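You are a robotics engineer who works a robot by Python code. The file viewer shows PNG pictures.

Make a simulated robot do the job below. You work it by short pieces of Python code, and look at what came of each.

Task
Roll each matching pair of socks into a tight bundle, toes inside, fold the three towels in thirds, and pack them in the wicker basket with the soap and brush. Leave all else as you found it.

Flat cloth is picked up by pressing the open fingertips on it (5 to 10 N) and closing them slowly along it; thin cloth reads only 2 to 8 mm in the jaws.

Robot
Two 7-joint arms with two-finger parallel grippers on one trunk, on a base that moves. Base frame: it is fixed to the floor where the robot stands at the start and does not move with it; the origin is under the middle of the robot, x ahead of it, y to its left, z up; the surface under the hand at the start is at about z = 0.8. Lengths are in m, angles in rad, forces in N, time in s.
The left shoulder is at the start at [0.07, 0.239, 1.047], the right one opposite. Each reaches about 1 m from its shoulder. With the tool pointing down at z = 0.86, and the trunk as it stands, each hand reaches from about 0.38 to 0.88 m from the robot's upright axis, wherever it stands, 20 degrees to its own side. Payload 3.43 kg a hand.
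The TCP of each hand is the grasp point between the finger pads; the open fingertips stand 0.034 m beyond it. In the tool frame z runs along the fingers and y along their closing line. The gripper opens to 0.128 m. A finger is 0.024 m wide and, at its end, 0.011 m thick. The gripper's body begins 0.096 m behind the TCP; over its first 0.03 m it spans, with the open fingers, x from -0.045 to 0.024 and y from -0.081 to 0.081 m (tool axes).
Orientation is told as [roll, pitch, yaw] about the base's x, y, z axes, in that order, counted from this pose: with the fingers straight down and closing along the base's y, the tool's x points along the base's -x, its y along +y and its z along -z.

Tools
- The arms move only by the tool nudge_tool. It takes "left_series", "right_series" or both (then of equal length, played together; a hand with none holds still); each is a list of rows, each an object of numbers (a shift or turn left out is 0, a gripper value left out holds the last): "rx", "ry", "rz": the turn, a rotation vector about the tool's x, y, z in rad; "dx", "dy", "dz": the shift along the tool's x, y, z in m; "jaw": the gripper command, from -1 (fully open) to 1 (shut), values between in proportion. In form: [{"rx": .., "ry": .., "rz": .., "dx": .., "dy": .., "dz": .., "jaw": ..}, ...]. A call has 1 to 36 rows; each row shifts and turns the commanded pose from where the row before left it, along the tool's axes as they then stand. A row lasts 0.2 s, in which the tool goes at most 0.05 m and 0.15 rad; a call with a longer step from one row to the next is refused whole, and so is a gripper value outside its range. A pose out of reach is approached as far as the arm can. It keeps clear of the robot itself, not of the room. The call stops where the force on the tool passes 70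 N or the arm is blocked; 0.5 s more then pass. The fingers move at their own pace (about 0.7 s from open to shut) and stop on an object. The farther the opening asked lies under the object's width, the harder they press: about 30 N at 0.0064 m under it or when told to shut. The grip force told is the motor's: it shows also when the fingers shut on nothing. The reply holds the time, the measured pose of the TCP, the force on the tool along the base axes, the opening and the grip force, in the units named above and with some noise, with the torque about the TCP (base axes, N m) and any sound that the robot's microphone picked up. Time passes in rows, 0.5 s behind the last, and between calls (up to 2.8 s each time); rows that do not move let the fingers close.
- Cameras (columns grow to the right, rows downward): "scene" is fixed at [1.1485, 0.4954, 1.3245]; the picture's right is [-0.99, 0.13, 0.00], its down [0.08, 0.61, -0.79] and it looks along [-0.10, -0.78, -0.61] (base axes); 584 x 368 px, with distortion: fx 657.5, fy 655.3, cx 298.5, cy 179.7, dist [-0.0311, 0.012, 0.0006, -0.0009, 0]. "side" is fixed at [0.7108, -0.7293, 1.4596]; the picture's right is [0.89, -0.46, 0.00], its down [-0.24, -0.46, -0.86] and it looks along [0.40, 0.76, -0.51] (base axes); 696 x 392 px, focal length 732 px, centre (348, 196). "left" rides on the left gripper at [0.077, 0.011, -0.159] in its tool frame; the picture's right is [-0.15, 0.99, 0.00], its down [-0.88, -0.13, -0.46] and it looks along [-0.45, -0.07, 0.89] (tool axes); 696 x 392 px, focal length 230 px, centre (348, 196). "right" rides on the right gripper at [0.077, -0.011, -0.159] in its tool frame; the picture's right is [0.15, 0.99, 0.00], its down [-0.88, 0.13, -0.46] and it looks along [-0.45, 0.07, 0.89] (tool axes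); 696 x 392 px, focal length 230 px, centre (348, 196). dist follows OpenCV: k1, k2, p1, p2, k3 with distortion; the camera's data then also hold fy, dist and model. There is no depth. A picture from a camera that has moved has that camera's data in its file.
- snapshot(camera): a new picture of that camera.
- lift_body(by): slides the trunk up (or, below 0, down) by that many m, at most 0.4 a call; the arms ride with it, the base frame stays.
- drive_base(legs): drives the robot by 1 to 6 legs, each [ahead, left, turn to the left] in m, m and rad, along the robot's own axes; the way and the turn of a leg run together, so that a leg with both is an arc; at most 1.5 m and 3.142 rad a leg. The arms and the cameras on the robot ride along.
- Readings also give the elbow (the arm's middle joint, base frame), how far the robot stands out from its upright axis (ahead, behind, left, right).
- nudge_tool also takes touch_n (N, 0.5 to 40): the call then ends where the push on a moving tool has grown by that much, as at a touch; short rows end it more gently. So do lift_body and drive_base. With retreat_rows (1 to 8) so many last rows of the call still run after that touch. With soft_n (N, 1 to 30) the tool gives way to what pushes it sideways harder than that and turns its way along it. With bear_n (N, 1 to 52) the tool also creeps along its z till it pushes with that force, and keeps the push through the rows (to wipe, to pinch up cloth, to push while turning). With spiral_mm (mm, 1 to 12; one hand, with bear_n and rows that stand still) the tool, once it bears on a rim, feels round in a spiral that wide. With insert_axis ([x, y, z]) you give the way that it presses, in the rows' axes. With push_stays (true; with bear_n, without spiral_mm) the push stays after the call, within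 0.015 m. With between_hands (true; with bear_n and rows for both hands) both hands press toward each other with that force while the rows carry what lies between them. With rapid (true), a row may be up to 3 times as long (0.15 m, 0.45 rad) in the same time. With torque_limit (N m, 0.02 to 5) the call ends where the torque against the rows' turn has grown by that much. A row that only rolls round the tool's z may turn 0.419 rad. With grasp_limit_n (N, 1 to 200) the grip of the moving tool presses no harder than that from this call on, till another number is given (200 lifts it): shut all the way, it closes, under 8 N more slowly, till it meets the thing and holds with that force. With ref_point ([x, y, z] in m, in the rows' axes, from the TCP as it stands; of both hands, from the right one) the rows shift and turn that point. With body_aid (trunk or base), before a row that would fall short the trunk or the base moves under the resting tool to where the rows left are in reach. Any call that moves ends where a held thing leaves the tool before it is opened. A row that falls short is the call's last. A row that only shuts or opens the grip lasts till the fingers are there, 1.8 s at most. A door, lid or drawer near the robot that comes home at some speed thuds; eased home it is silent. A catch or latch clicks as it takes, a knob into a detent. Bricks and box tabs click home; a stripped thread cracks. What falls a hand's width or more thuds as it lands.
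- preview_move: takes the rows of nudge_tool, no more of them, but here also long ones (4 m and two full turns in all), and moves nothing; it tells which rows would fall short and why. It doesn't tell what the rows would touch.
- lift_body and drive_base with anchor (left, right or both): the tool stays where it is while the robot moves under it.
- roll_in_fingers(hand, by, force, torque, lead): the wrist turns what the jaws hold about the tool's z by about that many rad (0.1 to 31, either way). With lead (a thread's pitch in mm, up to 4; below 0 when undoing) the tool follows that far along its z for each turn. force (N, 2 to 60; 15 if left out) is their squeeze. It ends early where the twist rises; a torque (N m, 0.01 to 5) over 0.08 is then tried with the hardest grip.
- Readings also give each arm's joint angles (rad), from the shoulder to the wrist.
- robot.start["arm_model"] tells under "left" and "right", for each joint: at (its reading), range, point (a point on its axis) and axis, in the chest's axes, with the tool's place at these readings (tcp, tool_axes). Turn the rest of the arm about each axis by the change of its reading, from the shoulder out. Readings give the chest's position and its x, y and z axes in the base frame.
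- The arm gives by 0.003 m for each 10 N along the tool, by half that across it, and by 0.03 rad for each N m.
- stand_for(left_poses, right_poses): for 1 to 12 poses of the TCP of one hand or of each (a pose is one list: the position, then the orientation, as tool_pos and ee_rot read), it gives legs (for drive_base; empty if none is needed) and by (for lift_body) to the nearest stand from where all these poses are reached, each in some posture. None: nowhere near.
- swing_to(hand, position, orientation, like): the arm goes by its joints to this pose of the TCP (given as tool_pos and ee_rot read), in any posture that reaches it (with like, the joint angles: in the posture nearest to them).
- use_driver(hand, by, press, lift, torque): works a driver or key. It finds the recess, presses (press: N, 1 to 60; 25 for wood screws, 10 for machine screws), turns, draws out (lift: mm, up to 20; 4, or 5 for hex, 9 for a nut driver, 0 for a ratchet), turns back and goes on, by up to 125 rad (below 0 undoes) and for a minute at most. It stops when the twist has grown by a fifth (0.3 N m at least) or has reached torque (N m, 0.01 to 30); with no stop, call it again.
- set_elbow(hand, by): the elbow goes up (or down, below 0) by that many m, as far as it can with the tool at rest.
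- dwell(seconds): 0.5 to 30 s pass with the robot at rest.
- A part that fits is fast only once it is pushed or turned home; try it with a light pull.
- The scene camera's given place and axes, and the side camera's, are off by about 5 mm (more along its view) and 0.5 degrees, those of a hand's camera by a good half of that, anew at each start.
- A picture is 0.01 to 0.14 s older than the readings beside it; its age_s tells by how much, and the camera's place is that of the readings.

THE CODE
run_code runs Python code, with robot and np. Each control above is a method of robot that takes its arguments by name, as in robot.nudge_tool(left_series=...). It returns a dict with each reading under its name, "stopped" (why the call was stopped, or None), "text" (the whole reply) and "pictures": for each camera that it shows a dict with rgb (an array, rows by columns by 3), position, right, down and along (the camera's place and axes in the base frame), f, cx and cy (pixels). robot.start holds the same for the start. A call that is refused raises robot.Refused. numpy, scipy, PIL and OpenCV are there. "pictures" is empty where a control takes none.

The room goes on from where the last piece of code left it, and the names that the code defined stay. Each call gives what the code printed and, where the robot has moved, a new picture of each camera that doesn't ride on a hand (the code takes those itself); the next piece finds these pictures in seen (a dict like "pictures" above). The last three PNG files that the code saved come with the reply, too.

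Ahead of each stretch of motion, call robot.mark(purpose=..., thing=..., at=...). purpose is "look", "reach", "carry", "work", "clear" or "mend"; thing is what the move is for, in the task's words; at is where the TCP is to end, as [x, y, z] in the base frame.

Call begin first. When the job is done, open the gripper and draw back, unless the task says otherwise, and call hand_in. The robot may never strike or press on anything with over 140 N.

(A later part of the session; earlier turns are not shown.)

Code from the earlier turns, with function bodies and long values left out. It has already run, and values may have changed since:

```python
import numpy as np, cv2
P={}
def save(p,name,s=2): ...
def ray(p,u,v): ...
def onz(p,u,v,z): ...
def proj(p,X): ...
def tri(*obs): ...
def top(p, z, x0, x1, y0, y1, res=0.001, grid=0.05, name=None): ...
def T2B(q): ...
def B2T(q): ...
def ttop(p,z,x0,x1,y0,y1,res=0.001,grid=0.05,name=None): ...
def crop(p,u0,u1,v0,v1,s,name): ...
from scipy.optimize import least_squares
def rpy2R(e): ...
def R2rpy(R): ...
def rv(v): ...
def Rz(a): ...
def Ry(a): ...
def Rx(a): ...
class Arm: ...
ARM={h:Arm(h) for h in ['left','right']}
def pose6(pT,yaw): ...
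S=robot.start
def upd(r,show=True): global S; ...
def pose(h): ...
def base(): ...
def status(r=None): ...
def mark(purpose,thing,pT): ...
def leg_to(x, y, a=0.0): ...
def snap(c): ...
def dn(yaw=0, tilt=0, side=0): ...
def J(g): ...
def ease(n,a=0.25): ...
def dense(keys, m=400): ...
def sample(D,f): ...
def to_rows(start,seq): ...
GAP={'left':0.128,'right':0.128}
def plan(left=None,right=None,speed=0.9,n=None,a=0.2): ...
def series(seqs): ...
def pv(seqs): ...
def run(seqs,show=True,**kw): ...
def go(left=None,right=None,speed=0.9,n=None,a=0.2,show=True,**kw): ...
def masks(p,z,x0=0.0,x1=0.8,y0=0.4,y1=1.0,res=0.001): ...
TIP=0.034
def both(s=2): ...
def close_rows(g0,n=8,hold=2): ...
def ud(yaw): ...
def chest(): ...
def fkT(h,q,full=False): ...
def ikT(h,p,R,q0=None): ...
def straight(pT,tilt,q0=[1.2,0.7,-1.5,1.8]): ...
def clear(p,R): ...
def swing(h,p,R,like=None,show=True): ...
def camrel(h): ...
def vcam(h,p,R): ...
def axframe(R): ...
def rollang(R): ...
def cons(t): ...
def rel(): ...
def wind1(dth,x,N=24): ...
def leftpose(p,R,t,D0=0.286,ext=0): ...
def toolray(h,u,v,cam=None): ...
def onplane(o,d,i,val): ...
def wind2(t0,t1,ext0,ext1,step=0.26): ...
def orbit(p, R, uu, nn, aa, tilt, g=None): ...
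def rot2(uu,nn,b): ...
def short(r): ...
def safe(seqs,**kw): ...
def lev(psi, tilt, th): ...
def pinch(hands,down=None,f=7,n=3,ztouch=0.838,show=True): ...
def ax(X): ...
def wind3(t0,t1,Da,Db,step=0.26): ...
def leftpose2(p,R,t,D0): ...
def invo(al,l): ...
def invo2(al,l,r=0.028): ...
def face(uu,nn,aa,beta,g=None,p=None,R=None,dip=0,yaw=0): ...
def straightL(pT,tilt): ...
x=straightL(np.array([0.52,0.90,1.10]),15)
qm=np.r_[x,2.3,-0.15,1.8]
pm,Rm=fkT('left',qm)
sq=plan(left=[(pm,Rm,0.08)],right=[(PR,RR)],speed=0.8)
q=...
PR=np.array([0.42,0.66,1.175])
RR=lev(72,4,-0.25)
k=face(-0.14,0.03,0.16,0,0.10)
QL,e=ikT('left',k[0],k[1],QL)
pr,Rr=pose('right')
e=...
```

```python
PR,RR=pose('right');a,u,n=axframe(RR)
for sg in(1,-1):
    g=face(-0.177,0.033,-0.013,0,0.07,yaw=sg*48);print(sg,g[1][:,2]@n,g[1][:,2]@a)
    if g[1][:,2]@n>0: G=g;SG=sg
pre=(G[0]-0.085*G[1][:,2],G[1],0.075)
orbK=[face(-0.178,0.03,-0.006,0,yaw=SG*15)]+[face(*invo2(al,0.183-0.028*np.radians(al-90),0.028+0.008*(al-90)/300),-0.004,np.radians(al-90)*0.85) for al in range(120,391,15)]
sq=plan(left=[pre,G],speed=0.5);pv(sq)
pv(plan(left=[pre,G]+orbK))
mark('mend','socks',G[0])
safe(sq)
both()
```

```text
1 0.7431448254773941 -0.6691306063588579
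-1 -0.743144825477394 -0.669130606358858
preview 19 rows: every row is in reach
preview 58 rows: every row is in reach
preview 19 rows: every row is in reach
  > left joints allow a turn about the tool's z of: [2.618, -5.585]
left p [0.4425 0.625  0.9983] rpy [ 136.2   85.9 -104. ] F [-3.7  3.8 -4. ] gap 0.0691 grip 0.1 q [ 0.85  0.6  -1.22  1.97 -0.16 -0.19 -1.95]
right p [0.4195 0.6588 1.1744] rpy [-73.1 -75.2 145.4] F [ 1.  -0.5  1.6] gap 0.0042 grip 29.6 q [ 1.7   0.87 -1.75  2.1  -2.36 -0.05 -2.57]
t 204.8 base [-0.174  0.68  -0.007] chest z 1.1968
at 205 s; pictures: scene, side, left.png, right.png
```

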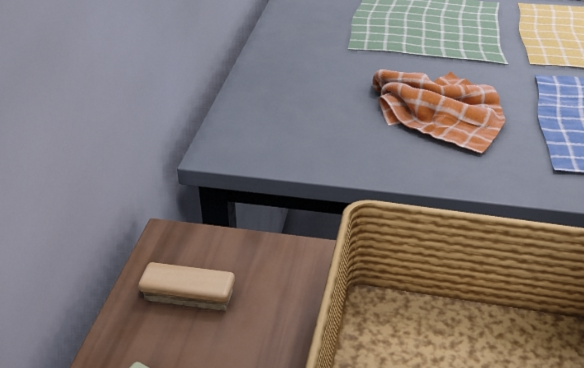

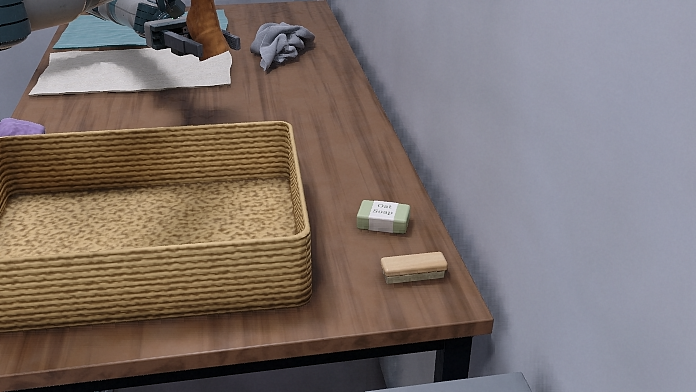

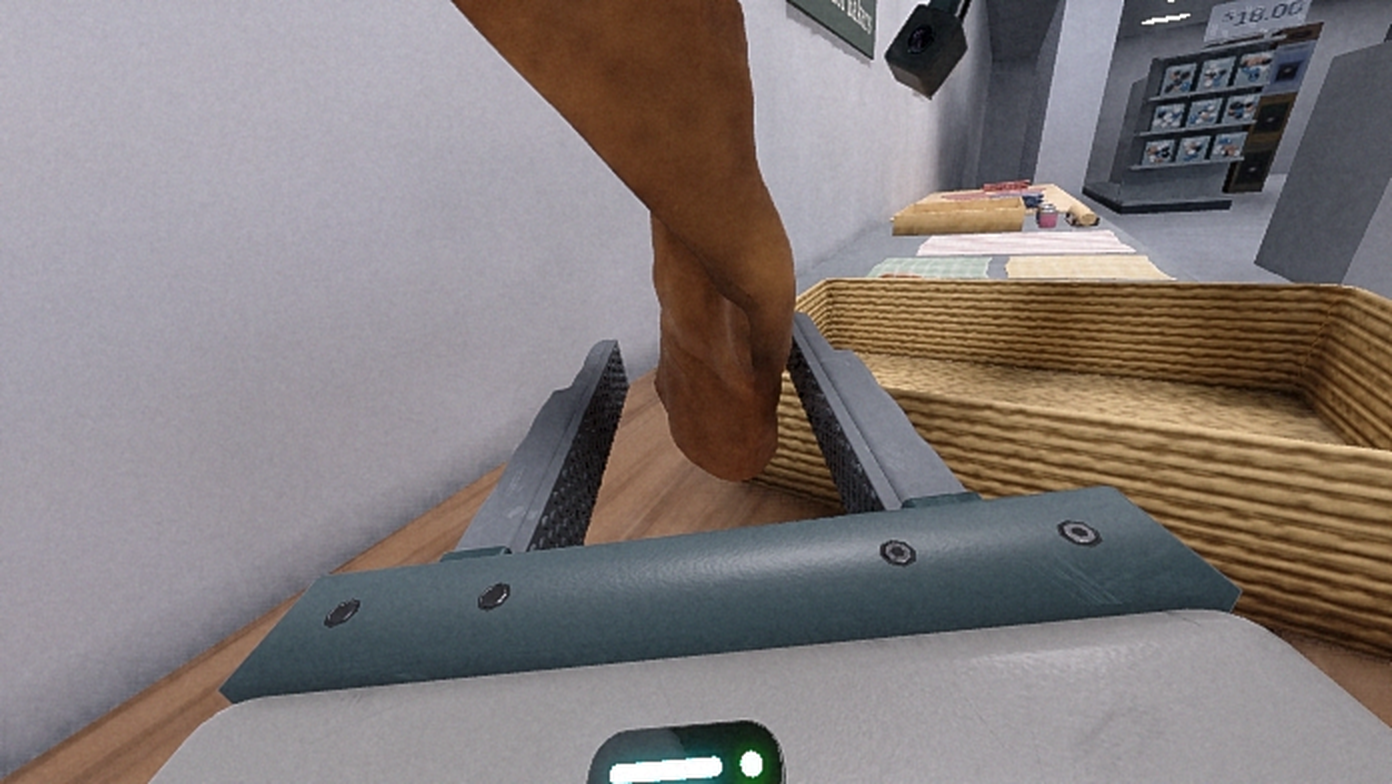

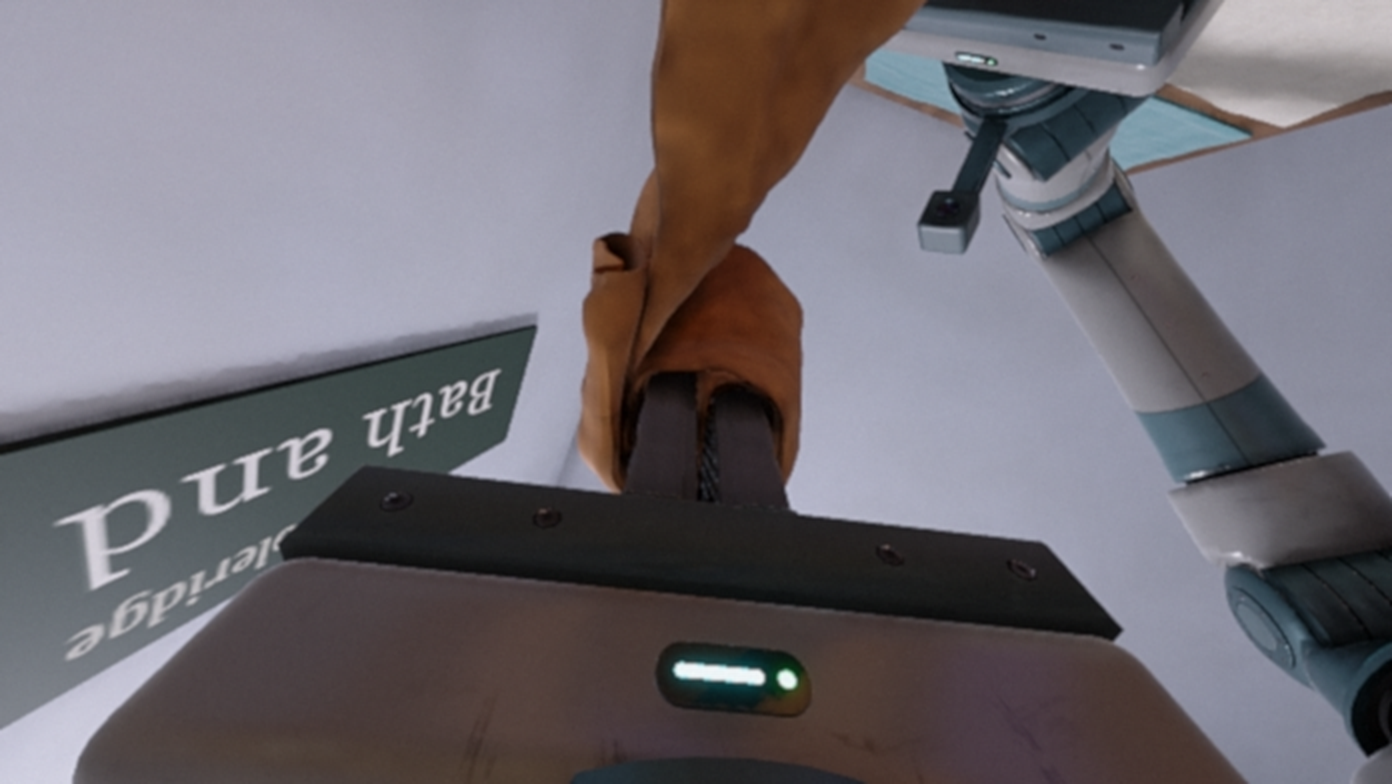

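```python
upd(robot.nudge_tool(left_series=[dict(jaw=J(0.03)),dict(jaw=1.0)]),False);GAP['left']=0;print(S['left_finger_gap'],S['left_grip_force'])
als=list(range(120,391,15));i270=als.index(255)+2
mark('mend','socks',orbK[i270-1][0])
if S['left_finger_gap']>0.0012:
    sq=plan(left=orbK[:i270],speed=0.85);sq['left']+=[sq['left'][-1]]*2
    safe(sq)
both()
```

```text
0.0031 8.9
preview 33 rows: every row is in reach
  > left joints allow a turn about the tool's z of: [4.887, -2.793]
left p [0.3655 0.6801 1.2647] rpy [ 96.6 -49.9 157.1] F [-2.   3.3 -5.9] gap 0.0031 grip 9.1 q [ 1.99  0.66 -2.05  1.77  0.58  0.94  0.48]
right p [0.4194 0.6592 1.1747] rpy [-72.9 -75.3 145.1] F [ 0.6 -0.   3.9] gap 0.0042 grip 30.0 q [ 1.7   0.87 -1.75  2.1  -2.36 -0.05 -2.57]
t 217.1 base [-0.174  0.68  -0.007] chest z 1.1971
at 217 s; pictures: scene, side, left.png, right.png
```

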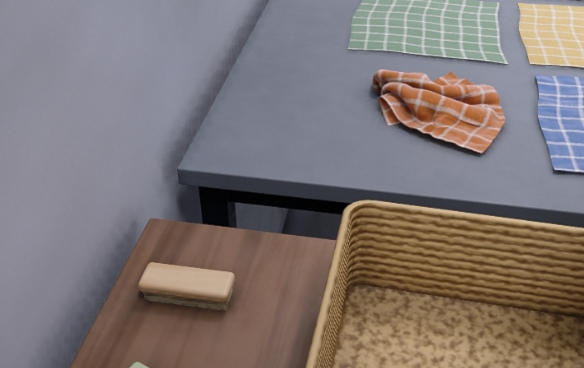

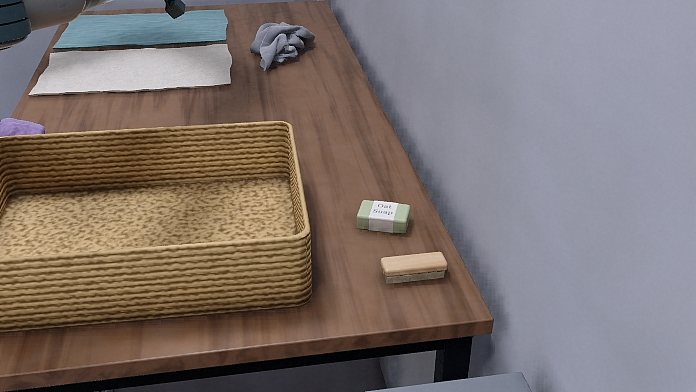

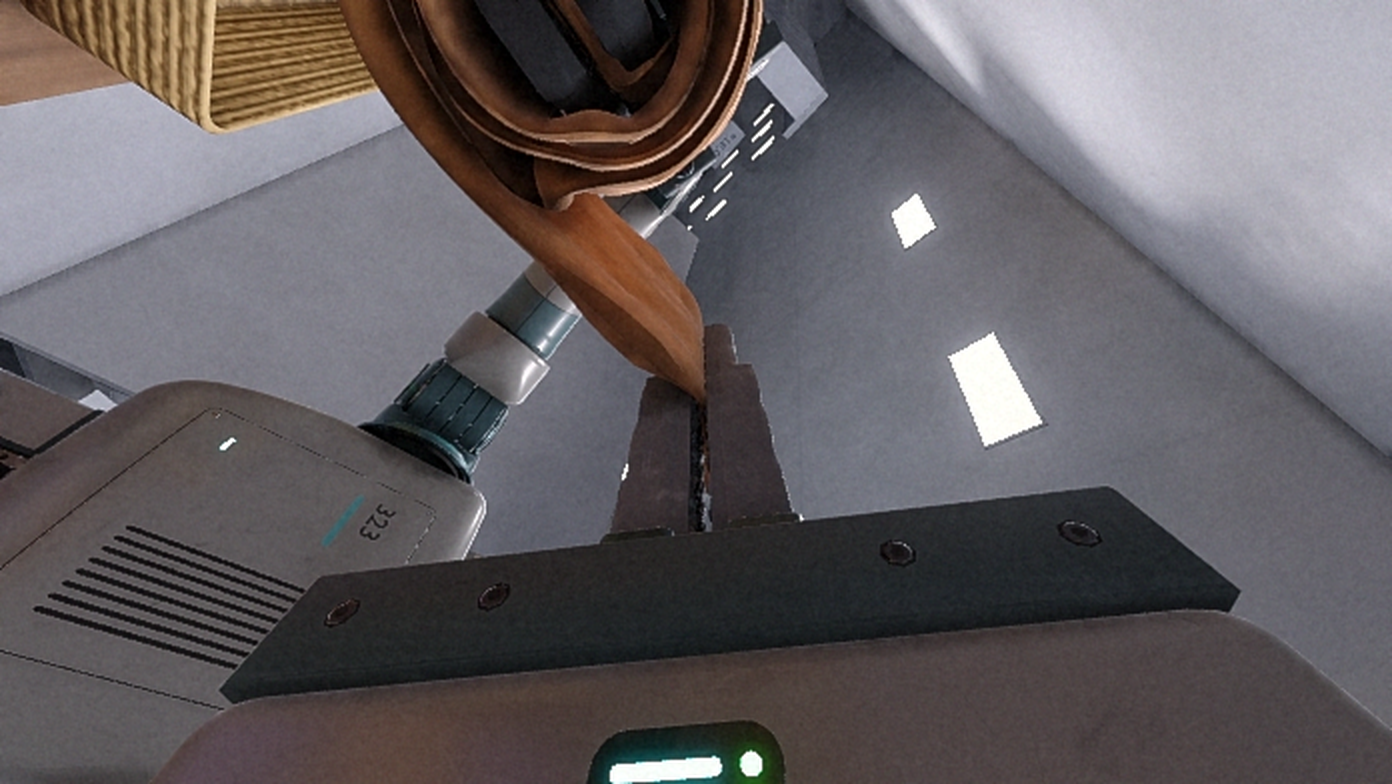

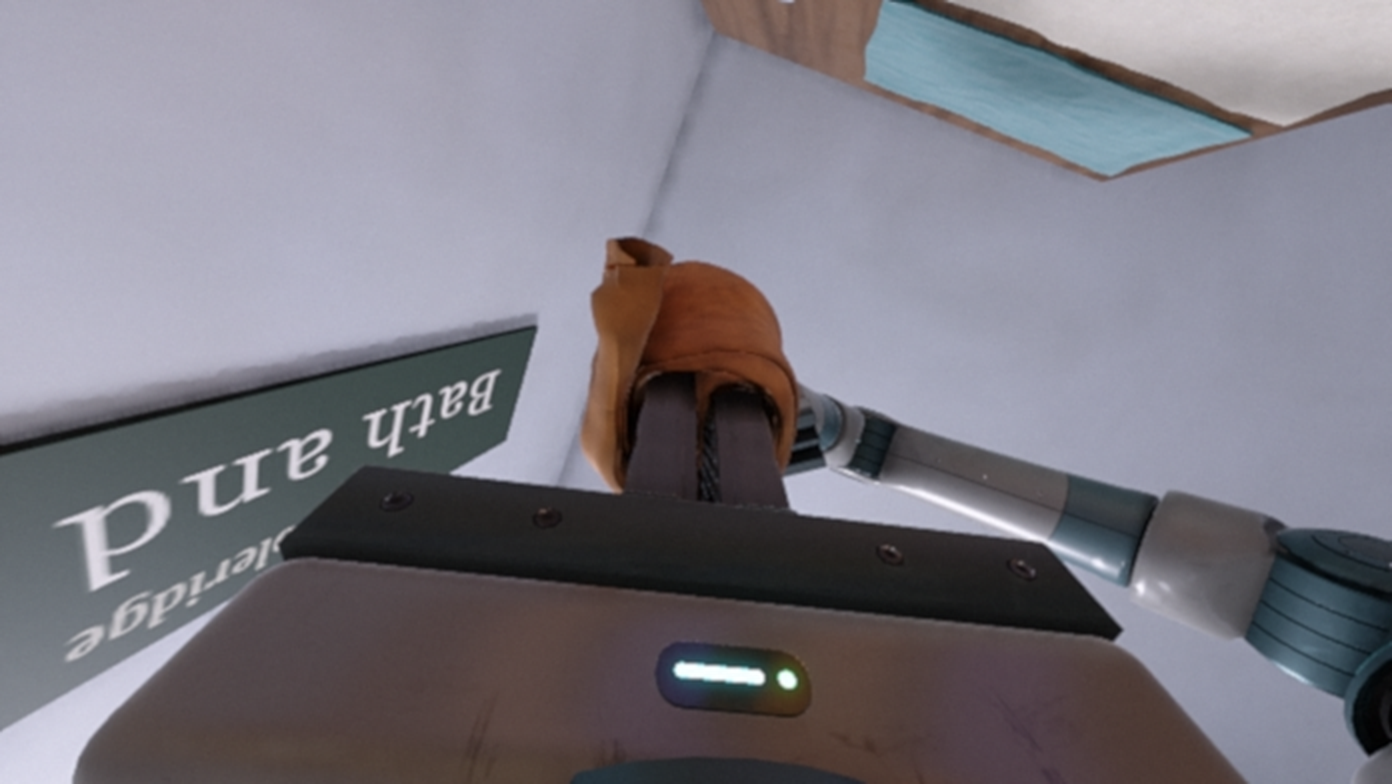

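```python
status()
rest=orbK[i270:]
mark('mend','socks',rest[-1][0])
sq=plan(left=rest,speed=0.8);sq['left']+=[sq['left'][-1]]*2
safe(sq)
both()
```

```text
left p [0.3655 0.6801 1.2647] rpy [ 96.6 -49.9 157.1] F [-2.   3.3 -5.9] gap 0.0031 grip 9.1 q [ 1.99  0.66 -2.05  1.77  0.58  0.94  0.48]
right p [0.4194 0.6592 1.1747] rpy [-72.9 -75.3 145.1] F [ 0.6 -0.   3.9] gap 0.0042 grip 30.0 q [ 1.7   0.87 -1.75  2.1  -2.36 -0.05 -2.57]
t 217.1 base [-0.174  0.68  -0.007] chest z 1.1971
preview 23 rows: every row is in reach
  > left joints allow a turn about the tool's z of: [6.283, -0.698]
left p [0.4654 0.641  1.1901] rpy [-94.7 -14.7 -16.8] F [-4.4  5.9  0.3] gap 0.0037 grip 10.8 q [ 1.87  0.4  -2.2   1.35  0.68  1.18  2.4 ]
right p [0.4204 0.6581 1.1719] rpy [-72.3 -75.6 144.5] F [ 2.7 -2.2 -2.7] gap 0.0042 grip 30.2 q [ 1.69  0.87 -1.74  2.1  -2.36 -0.05 -2.57]
t 221.8 base [-0.174  0.68  -0.007] chest z 1.1985
at 224 s; pictures: scene, side, left.png, right.png
```

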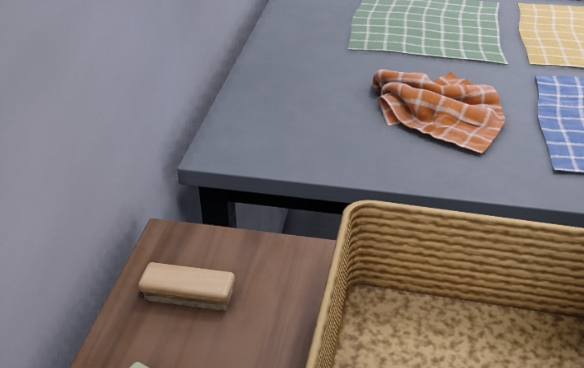

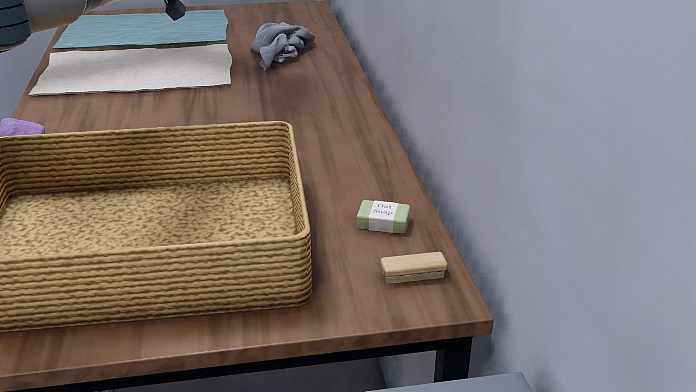

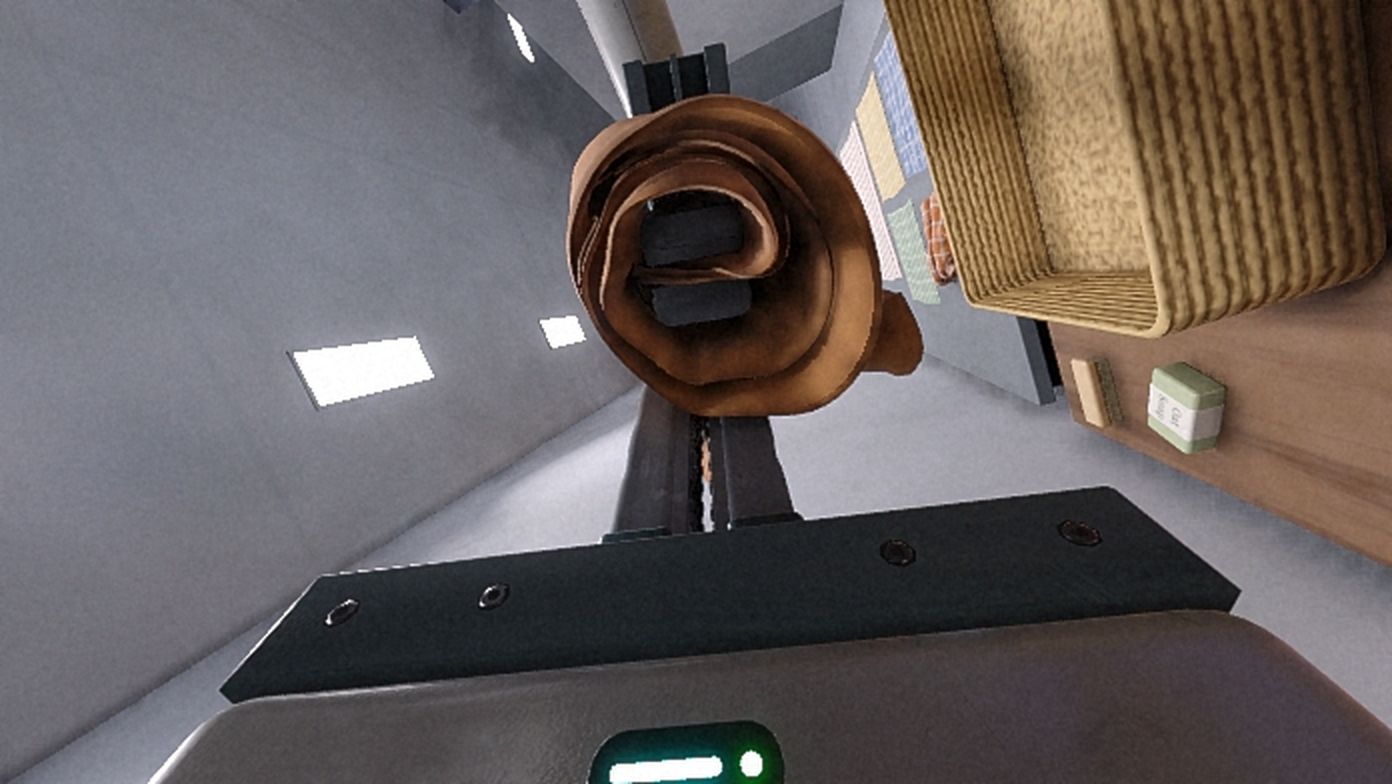

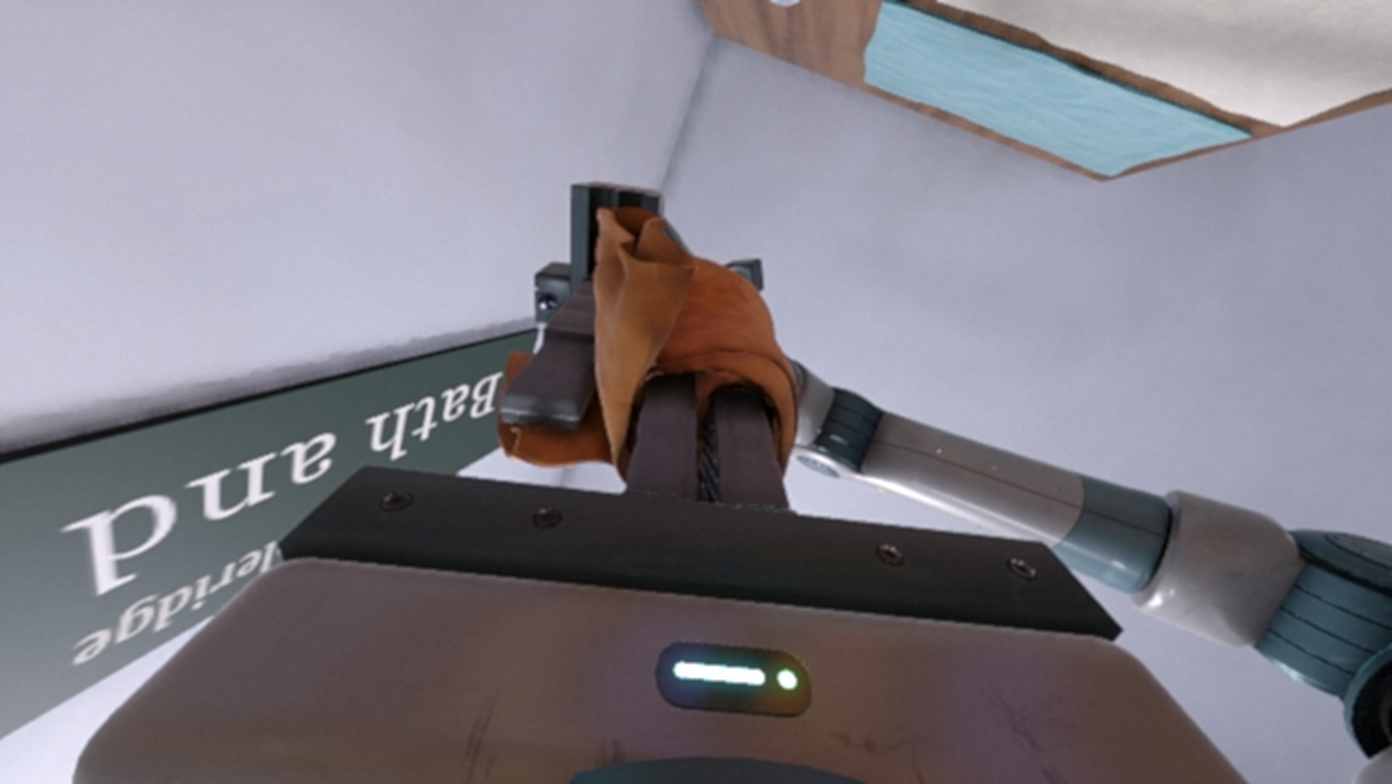

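```python
pr,Rr=pose('right');a,u,n=axframe(RR)
k1=face(-0.002,0.054,-0.004,4.65);k2=face(-0.028,0.050,-0.004,4.85)
mark('mend','socks',k2[0])
sq=plan(left=[k1,k2],right=[(PR,RR@Rz(0.7)),(PR,RR@Rz(1.35))],speed=0.8)
for h in sq: sq[h]+=[sq[h][-1]]
safe(sq)
upd(robot.nudge_tool(left_series=[dict(jaw=J(0.022))]),False);GAP['left']=0.022
k3=face(-0.034,0.054,0.05,4.85,0.024);k4=face(-0.03,0.06,0.13,4.6,0.03)
mark('clear','socks',k4[0])
safe(plan(left=[k3,k4],speed=0.45));print(rollang(pose('right')[1]))
both()
```

```text
preview 15 rows: every row is in reach
  > left joints allow a turn about the tool's z of: [6.283, -0.349]
  > right joints allow a turn about the tool's z of: [4.712, -2.269]
left p [0.4655 0.6383 1.1465] rpy [-94.2   8.  -18.4] F [-2.7  4.8  0.6] gap 0.0037 grip 11.2 q [ 1.84  0.36 -2.29  1.34  0.74  1.22  2.69]
right p [0.4193 0.6596 1.1768] rpy [ 85.4 -27.1 -15.7] F [ 1.8 -1.3 -2.9] gap 0.0042 grip 29.6 q [ 1.86  0.84 -1.96  2.09 -1.82 -0.18 -1.73]
t 227.6 base [-0.174  0.68  -0.007] chest z 1.1979
preview 8 rows: every row is in reach
  > left joints allow a turn about the tool's z of: [6.283, -0.524]
left p [0.5157 0.7628 1.133 ] rpy [-94.2  -6.7 -17.7] F [-2.5  3.3 -3.8] gap 0.0286 grip 0.0 q [ 1.73  0.48 -2.21  1.05  0.54  1.48  2.61]
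right p [0.4192 0.66   1.1775] rpy [ 85.3 -27.3 -15.6] F [ 1.  -0.4  1.7] gap 0.0042 grip 29.8 q [ 1.86  0.84 -1.96  2.09 -1.82 -0.18 -1.73]
t 235.7 base [-0.174  0.68  -0.007] chest z 1.1974
1.0934309700775455
at 236 s; pictures: scene, side, left.png, right.png
```

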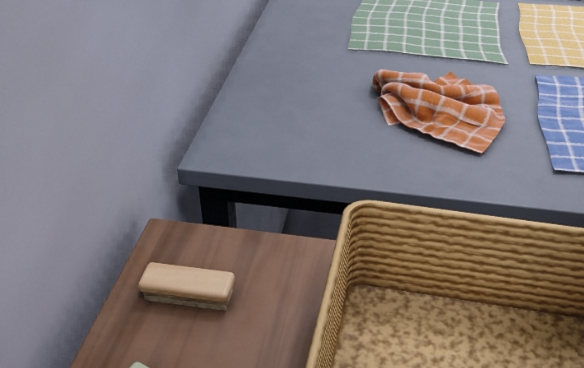

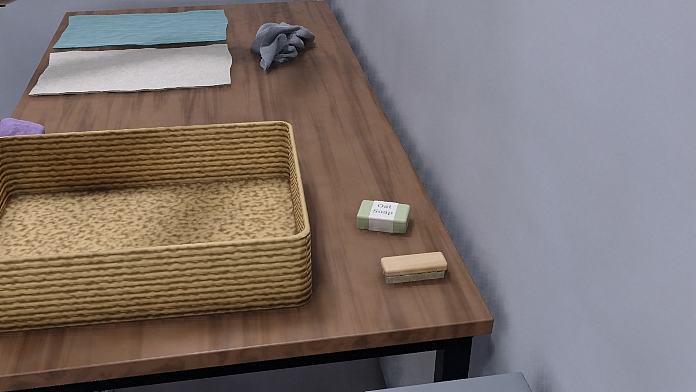

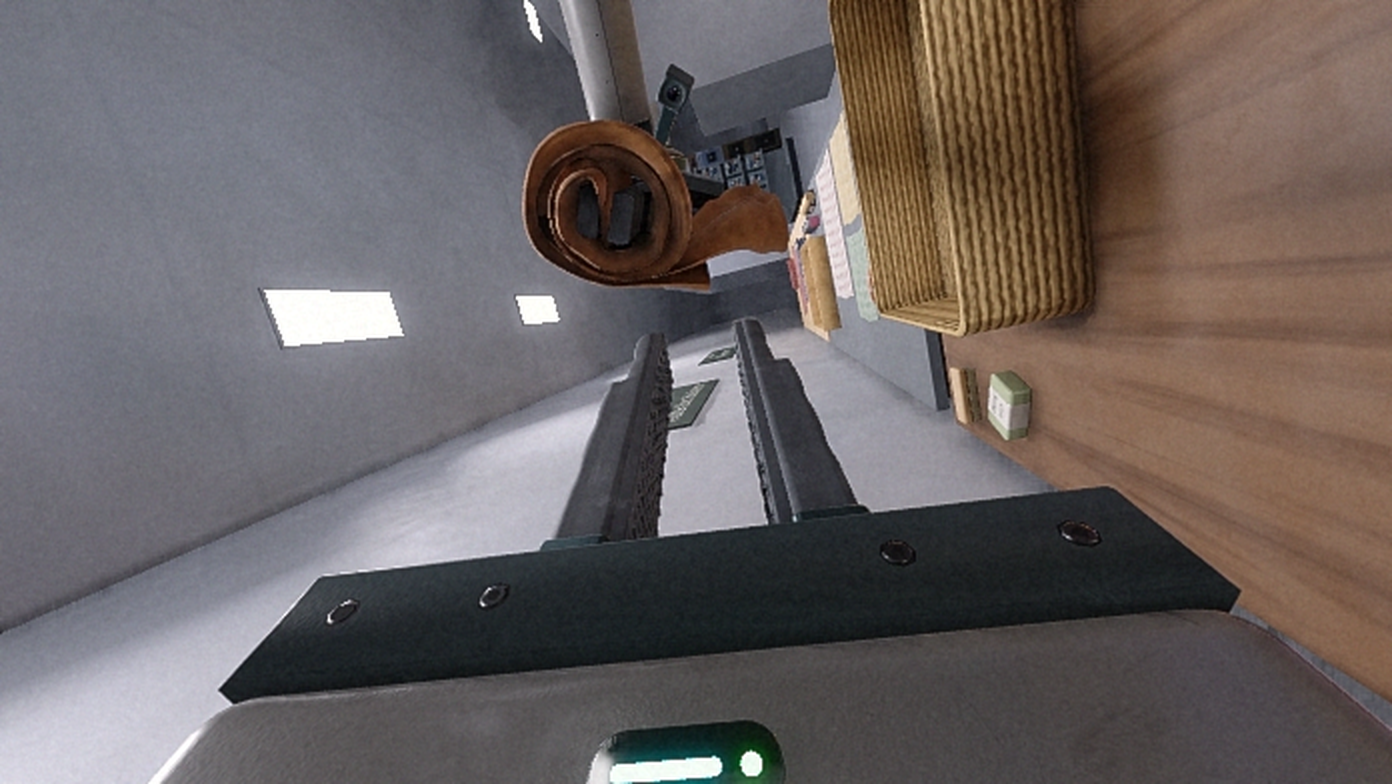

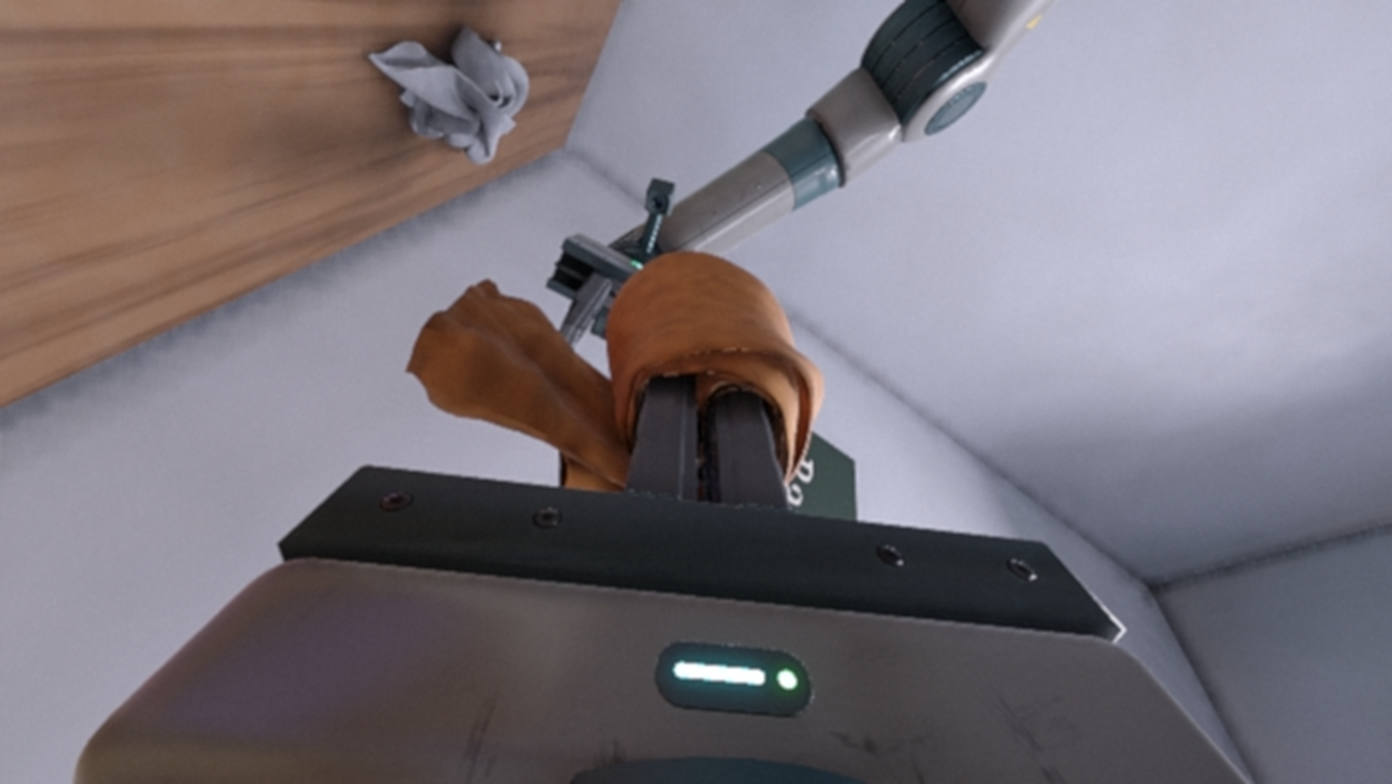

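```python
b=base();BX,BY=-0.50,0.92
off=np.array([b[0]-BX,b[1]-BY,0]);TH1=1.1
def strip(p,uu,aa,g,th=TH1):
    # left hand square to the right one's fingers (right hand level, heading 0)
    M=Rx(th-np.pi/2)@dn(0,-2);return (np.asarray(p)+np.array([aa,0,0])-(uu+TIP)*M[:,2],M,g)
kR=[(np.array([0.09,0.90,1.08]),lev(40,4,TH1)),(np.array([0.075,0.885,0.93]),lev(0,3,TH1))]
kR2=[(np.array([0.075,0.88,0.90]),lev(0,3,TH1)),(np.array([0.075,0.84,0.865]),lev(0,3,TH1)),(np.array([0.075,0.80,0.84]),lev(0,2,TH1)),(np.array([0.075,0.775,0.833]),lev(0,2,TH1))]
kL=[(np.array([0.15,1.04,1.15]),dn(62,-45),0.03),strip(kR[-1][0],0.13,-0.06,0.03)]
kL2=[strip(kR2[-1][0],0.06,-0.07,0.029),strip(kR2[-1][0],-0.012,-0.07,0.029),strip(kR2[-1][0],-0.012,0.035,0.029)]
def sh(keys): return [(k[0]+off,)+tuple(k[1:]) for k in keys]
s1=plan(left=sh(kL),right=sh(kR),speed=0.75);pv(s1)
print([float(round(np.linalg.norm(a_[0]-b_[0]),2)) for a_,b_ in zip(s1['left'],s1['right'])])
pv(plan(right=sh(kR+kR2)));pv(plan(left=sh(kL+kL2)))
for h,ks in(('right',kR+kR2),('left',kL+kL2)):
    q=S[h+'_joint angles']
    for s in plan(**{h:sh(ks)})[h]:q,e=ikT(h,s[0],s[1],q)
    print(h,q.round(2),e)
print(kL2[1][0],kL2[1][1][:,2])
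```

```text
preview 34 rows: left hand would fall short: row 9, 10, 11, 12, 13, 14, 15, 16, 17, 18, 19 (row 9: joint 3, 7 at its end (1 is at the shoulder); short by 0.002 m and 0.052 rad; another posture of the arm reaches the last pose; with body_aid the robot looks for a place from which the rows are in reach)
right hand would fall short: row 30, 31, 33 (row 30: joint 6, 7 at its end (1 is at the shoulder); short by 0.008 m and 0.035 rad; another posture of the arm reaches the last pose; with body_aid the robot looks for a place from which the rows are in reach)
[0.15, 0.15, 0.15, 0.15, 0.15, 0.15, 0.15, 0.16, 0.16, 0.16, 0.16, 0.17, 0.17, 0.17, 0.17, 0.17, 0.18, 0.18, 0.19, 0.19, 0.19, 0.19, 0.19, 0.19, 0.19, 0.18, 0.18, 0.17, 0.17, 0.17, 0.17, 0.17, 0.17, 0.17]
preview 17 rows: right hand would fall short: row 11, 12 (row 11: joint 6, 7 at its end (1 is at the shoulder); short by 0.007 m and 0.035 rad; another posture of the arm reaches the last pose; with body_aid the robot looks for a place from which the rows are in reach)
preview 39 rows: left hand would fall short: row 5, 6, 7, 8, 9, 10, 11, 12, 13, 14, 15, 16, 17, 18, 19, 20 (row 5: joint 3, 7 at its end (1 is at the shoulder); short by 0.005 m and 0.122 rad; another posture of the arm reaches the last pose; with body_aid the robot looks for a place from which the rows are in reach)
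right [-0.24 -0.35  0.03  2.06 -2.82  0.32 -2.69] 7.140885793045513e-05
left [ 1.87 -0.05 -2.54  1.59  0.36  0.17  2.97] 0.05864885323634843
[0.00576779 0.78497304 0.85259462] [-0.0348995  -0.4533198  -0.89066446]
at 236 s; pictures: scene, side
```

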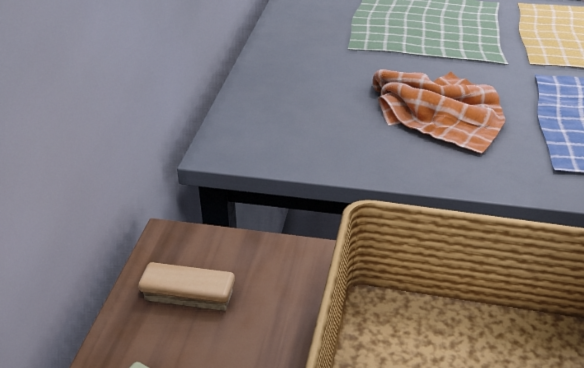

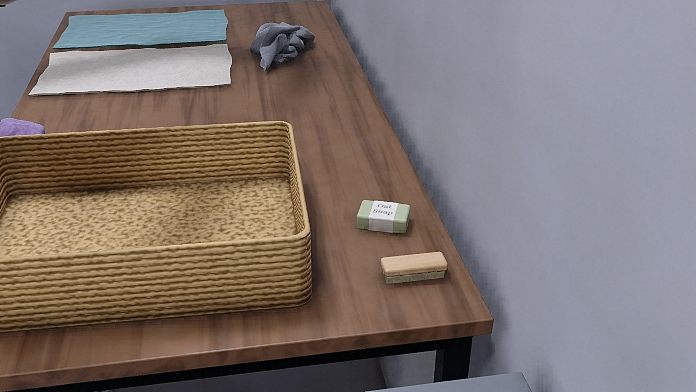

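```python
def margin(h,q): r=ARM[h].rng;return np.minimum(q-r[:,0],r[:,1]-q)
def family(h,p,R,seeds):
    out=[]
    for s in seeds:
        q,e=ikT(h,p,R,s)
        if e<1e-3: out.append((margin(h,q).min(),q))
    return sorted(out,key=lambda t:-t[0])
seedsR=[[j1,0.5,j3,2.0,j5,j6,j7] for j1,j3 in[(0.2,-0.5),(0.5,-1.0),(0.8,-1.5),(1.0,-1.9),(1.3,-2.3)] for j5,j6,j7 in[(-0.8,-1.2,-2.7),(-2.0,0.8,-1.5),(-1.5,-0.8,-2.2)]]
for dz in(0,-0.15):
  for bx,by in[(-0.5,0.92),(-0.58,0.92),(-0.58,1.03)]:
    for psi in(0,15):
      for th in(1.1,1.35):
        o=np.array([b[0]-bx,b[1]-by,-dz]);F=family('right',np.array([0.07,0.775,0.833])+o,lev(psi,2,th),seedsR)
        F=[f for f in F if f[1][4]+f[1][6]<0]
        print(dz,bx,by,psi,th,(round(F[0][0],2),F[0][1].round(2)) if F else None)
```

```text
0 -0.5 0.92 0 1.1 (np.float64(0.05), array([ 1.25,  0.41, -2.4 ,  2.07, -0.54, -1.96, -2.96]))
0 -0.5 0.92 0 1.35 (np.float64(0.1), array([ 1.09,  0.53, -2.18,  2.07, -0.69, -1.83, -2.9 ]))
0 -0.5 0.92 15 1.1 (np.float64(0.1), array([-0.21,  0.04, -0.13,  2.08, -2.76,  0.36, -2.39]))
0 -0.5 0.92 15 1.35 (np.float64(0.2), array([ 1.18,  0.64, -2.29,  2.08, -0.84, -1.56, -2.8 ]))
0 -0.58 0.92 0 1.1 (np.float64(0.06), array([ 1.27,  0.44, -2.3 ,  1.9 , -0.49, -1.72, -2.95]))
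0 -0.58 0.92 0 1.35 (np.float64(0.18), array([ 1.17,  0.51, -2.14,  1.9 , -0.58, -1.65, -2.82]))
0 -0.58 0.92 15 1.1 (np.float64(0.09), array([ 1.29,  0.57, -2.32,  1.91, -0.74, -1.43, -2.91]))
0 -0.58 0.92 15 1.35 (np.float64(0.3), array([ 1.25,  0.6 , -2.25,  1.91, -0.76, -1.39, -2.7 ]))
0 -0.58 1.03 0 1.1 (np.float64(0.1), array([ 1.27,  0.7 , -2.3 ,  1.93, -0.66, -1.56, -2.9 ]))
0 -0.58 1.03 0 1.35 (np.float64(0.3), array([ 1.23,  0.73, -2.23,  1.93, -0.68, -1.52, -2.7 ]))
0 -0.58 1.03 15 1.1 (np.float64(0.17), array([ 1.24,  0.85, -2.24,  1.89, -0.93, -1.21, -2.83]))
0 -0.58 1.03 15 1.35 (np.float64(0.38), array([ 1.21,  0.86, -2.19,  1.89, -0.94, -1.18, -2.61]))
-0.15 -0.5 0.92 0 1.1 None
-0.15 -0.5 0.92 0 1.35 (np.float64(0.03), array([ 1.42,  0.54, -2.19,  2.4 , -0.44, -1.98, -2.97]))
-0.15 -0.5 0.92 15 1.1 (np.float64(0.05), array([-0.04, -0.17,  0.  ,  2.42, -2.81,  0.92, -2.44]))
-0.15 -0.5 0.92 15 1.35 (np.float64(0.06), array([-0.04, -0.18,  0.01,  2.42, -2.8 ,  0.92, -2.2 ]))
-0.15 -0.58 0.92 0 1.1 (np.float64(0.07), array([ 1.65,  0.44, -2.38,  2.21, -0.23, -1.8 , -2.93]))
-0.15 -0.58 0.92 0 1.35 (np.float64(0.07), array([ 1.47,  0.57, -2.12,  2.21, -0.35, -1.73, -2.93]))
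-0.15 -0.58 0.92 15 1.1 (np.float64(0.07), array([ 1.69,  0.59, -2.44,  2.21, -0.5 , -1.49, -2.93]))
-0.15 -0.58 0.92 15 1.35 (np.float64(0.13), array([ 1.53,  0.71, -2.2 ,  2.21, -0.53, -1.38, -2.87]))
-0.15 -0.58 1.03 0 1.1 (np.float64(0.07), array([ 1.7 ,  0.73, -2.47,  2.24, -0.43, -1.61, -2.93]))
-0.15 -0.58 1.03 0 1.35 (np.float64(0.12), array([ 1.52,  0.85, -2.2 ,  2.24, -0.48, -1.51, -2.88]))
-0.15 -0.58 1.03 15 1.1 (np.float64(0.06), array([ 1.67,  0.93, -2.41,  2.2 , -0.69, -1.19, -2.94]))
-0.15 -0.58 1.03 15 1.35 (np.float64(0.23), array([ 1.62,  0.96, -2.33,  2.2 , -0.69, -1.16, -2.73]))
at 236 s; pictures: none, as the robot has not moved
```

```python
BX,BY=-0.56,1.04;off=np.array([b[0]-BX,b[1]-BY,0]);TH1=1.25;PS=8
def strip(p,uu,aa,g,th=TH1,ps=PS):
    Rr=lev(ps,2,th);a=Rr[:,2];M=rv((th-np.pi/2)*a)@dn(ps,-2);return (np.asarray(p)+aa*a-(uu+TIP)*M[:,2],M,g)
kR=[(np.array([0.06,0.95,1.06]),lev(42,4,1.15)),(np.array([0.065,0.885,0.94]),lev(PS,3,TH1))]
kR2=[(np.array([0.065,0.88,0.905]),lev(PS,3,TH1)),(np.array([0.065,0.84,0.865]),lev(PS,3,TH1)),(np.array([0.065,0.80,0.84]),lev(PS,2,TH1)),(np.array([0.065,0.775,0.833]),lev(PS,2,TH1))]
r=pv(plan(right=sh(kR+kR2)))
kLh=strip(kR[-1][0],0.13,-0.05,0.03)
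QL,e=ikT('left',kLh[0]+off,kLh[1],[1.5,0.1,-1.5,1.5,1.5,-1.4,1.5]);print(QL.round(2),e)
for k in(strip(kR2[-1][0],-0.012,-0.07,0.029),strip(kR2[-1][0],-0.012,0.03,0.029)): print(ikT('left',k[0]+off,k[1],QL))
q0=np.array(S['left_joint angles'])
for f in np.linspace(0,1,9):
    p,R=fkT('left',q0+f*(QL-q0));print(round(f,2),(p-off).round(3),R[:,2].round(2),round(clear(p-off,R),3),round(np.linalg.norm(p-off-kR[-1][0]),2))
if not short(r):
    mark('carry','socks',kR[-1][0])
    upd(robot.drive_base(legs=[leg_to(BX,BY,0)]),False)
    safe(plan(right=kR,speed=0.7))
    both()
```

```text
preview 16 rows: every row is in reach
[ 1.64  0.18 -1.34  1.6   1.68 -1.49  1.59] 1.1896873946619978e-06
(array([ 1.34053764, -0.16683294, -1.58327372,  1.26477108,  1.37877903,
       -1.20600574,  1.57833182]), np.float64(0.00017132345927660405))
(array([ 1.33730245, -0.24575583, -1.50630378,  0.84118134,  1.46747713,
       -1.22008529,  1.20401677]), np.float64(5.628035094662114e-05))
0.0 [0.126 1.122 1.136] [-0.31 -0.95  0.07] 0.241 0.31
0.12 [0.185 1.052 1.165] [-0.03 -0.99  0.13] 0.26 0.31
0.25 [0.234 1.001 1.185] [ 0.23 -0.96  0.14] 0.279 0.32
0.38 [0.266 0.964 1.185] [ 0.44 -0.9   0.05] 0.293 0.33
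0.5 [0.27  0.934 1.168] [ 0.55 -0.82 -0.13] 0.288 0.31
0.62 [0.241 0.91  1.139] [ 0.55 -0.75 -0.38] 0.256 0.27
0.75 [0.182 0.897 1.111] [ 0.43 -0.66 -0.62] 0.231 0.21
0.88 [0.1   0.901 1.095] [ 0.23 -0.52 -0.82] 0.224 0.16
1.0 [0.014 0.93  1.097] [ 0.01 -0.32 -0.95] 0.241 0.17
preview 14 rows: every row is in reach
  > right joints allow a turn about the tool's z of: [6.283, -0.349]
left p [0.1306 1.1225 1.133 ] rpy [-94.2  -6.6 -17.4] F [-2.3  3.2 -3.6] gap 0.0286 grip 0.0 q [ 1.73  0.48 -2.21  1.05  0.54  1.48  2.61]
right p [0.0642 0.886  0.9398] rpy [ 86.8 -18.3 -81.2] F [0.1 1.9 2. ] gap 0.0042 grip 30.1 q [ 1.45  0.62 -2.27  2.24 -0.52 -1.65 -2.95]
t 257.2 base [-0.557  1.039  0.002] chest z 1.196
at 259 s; pictures: scene, side, left.png, right.png
```

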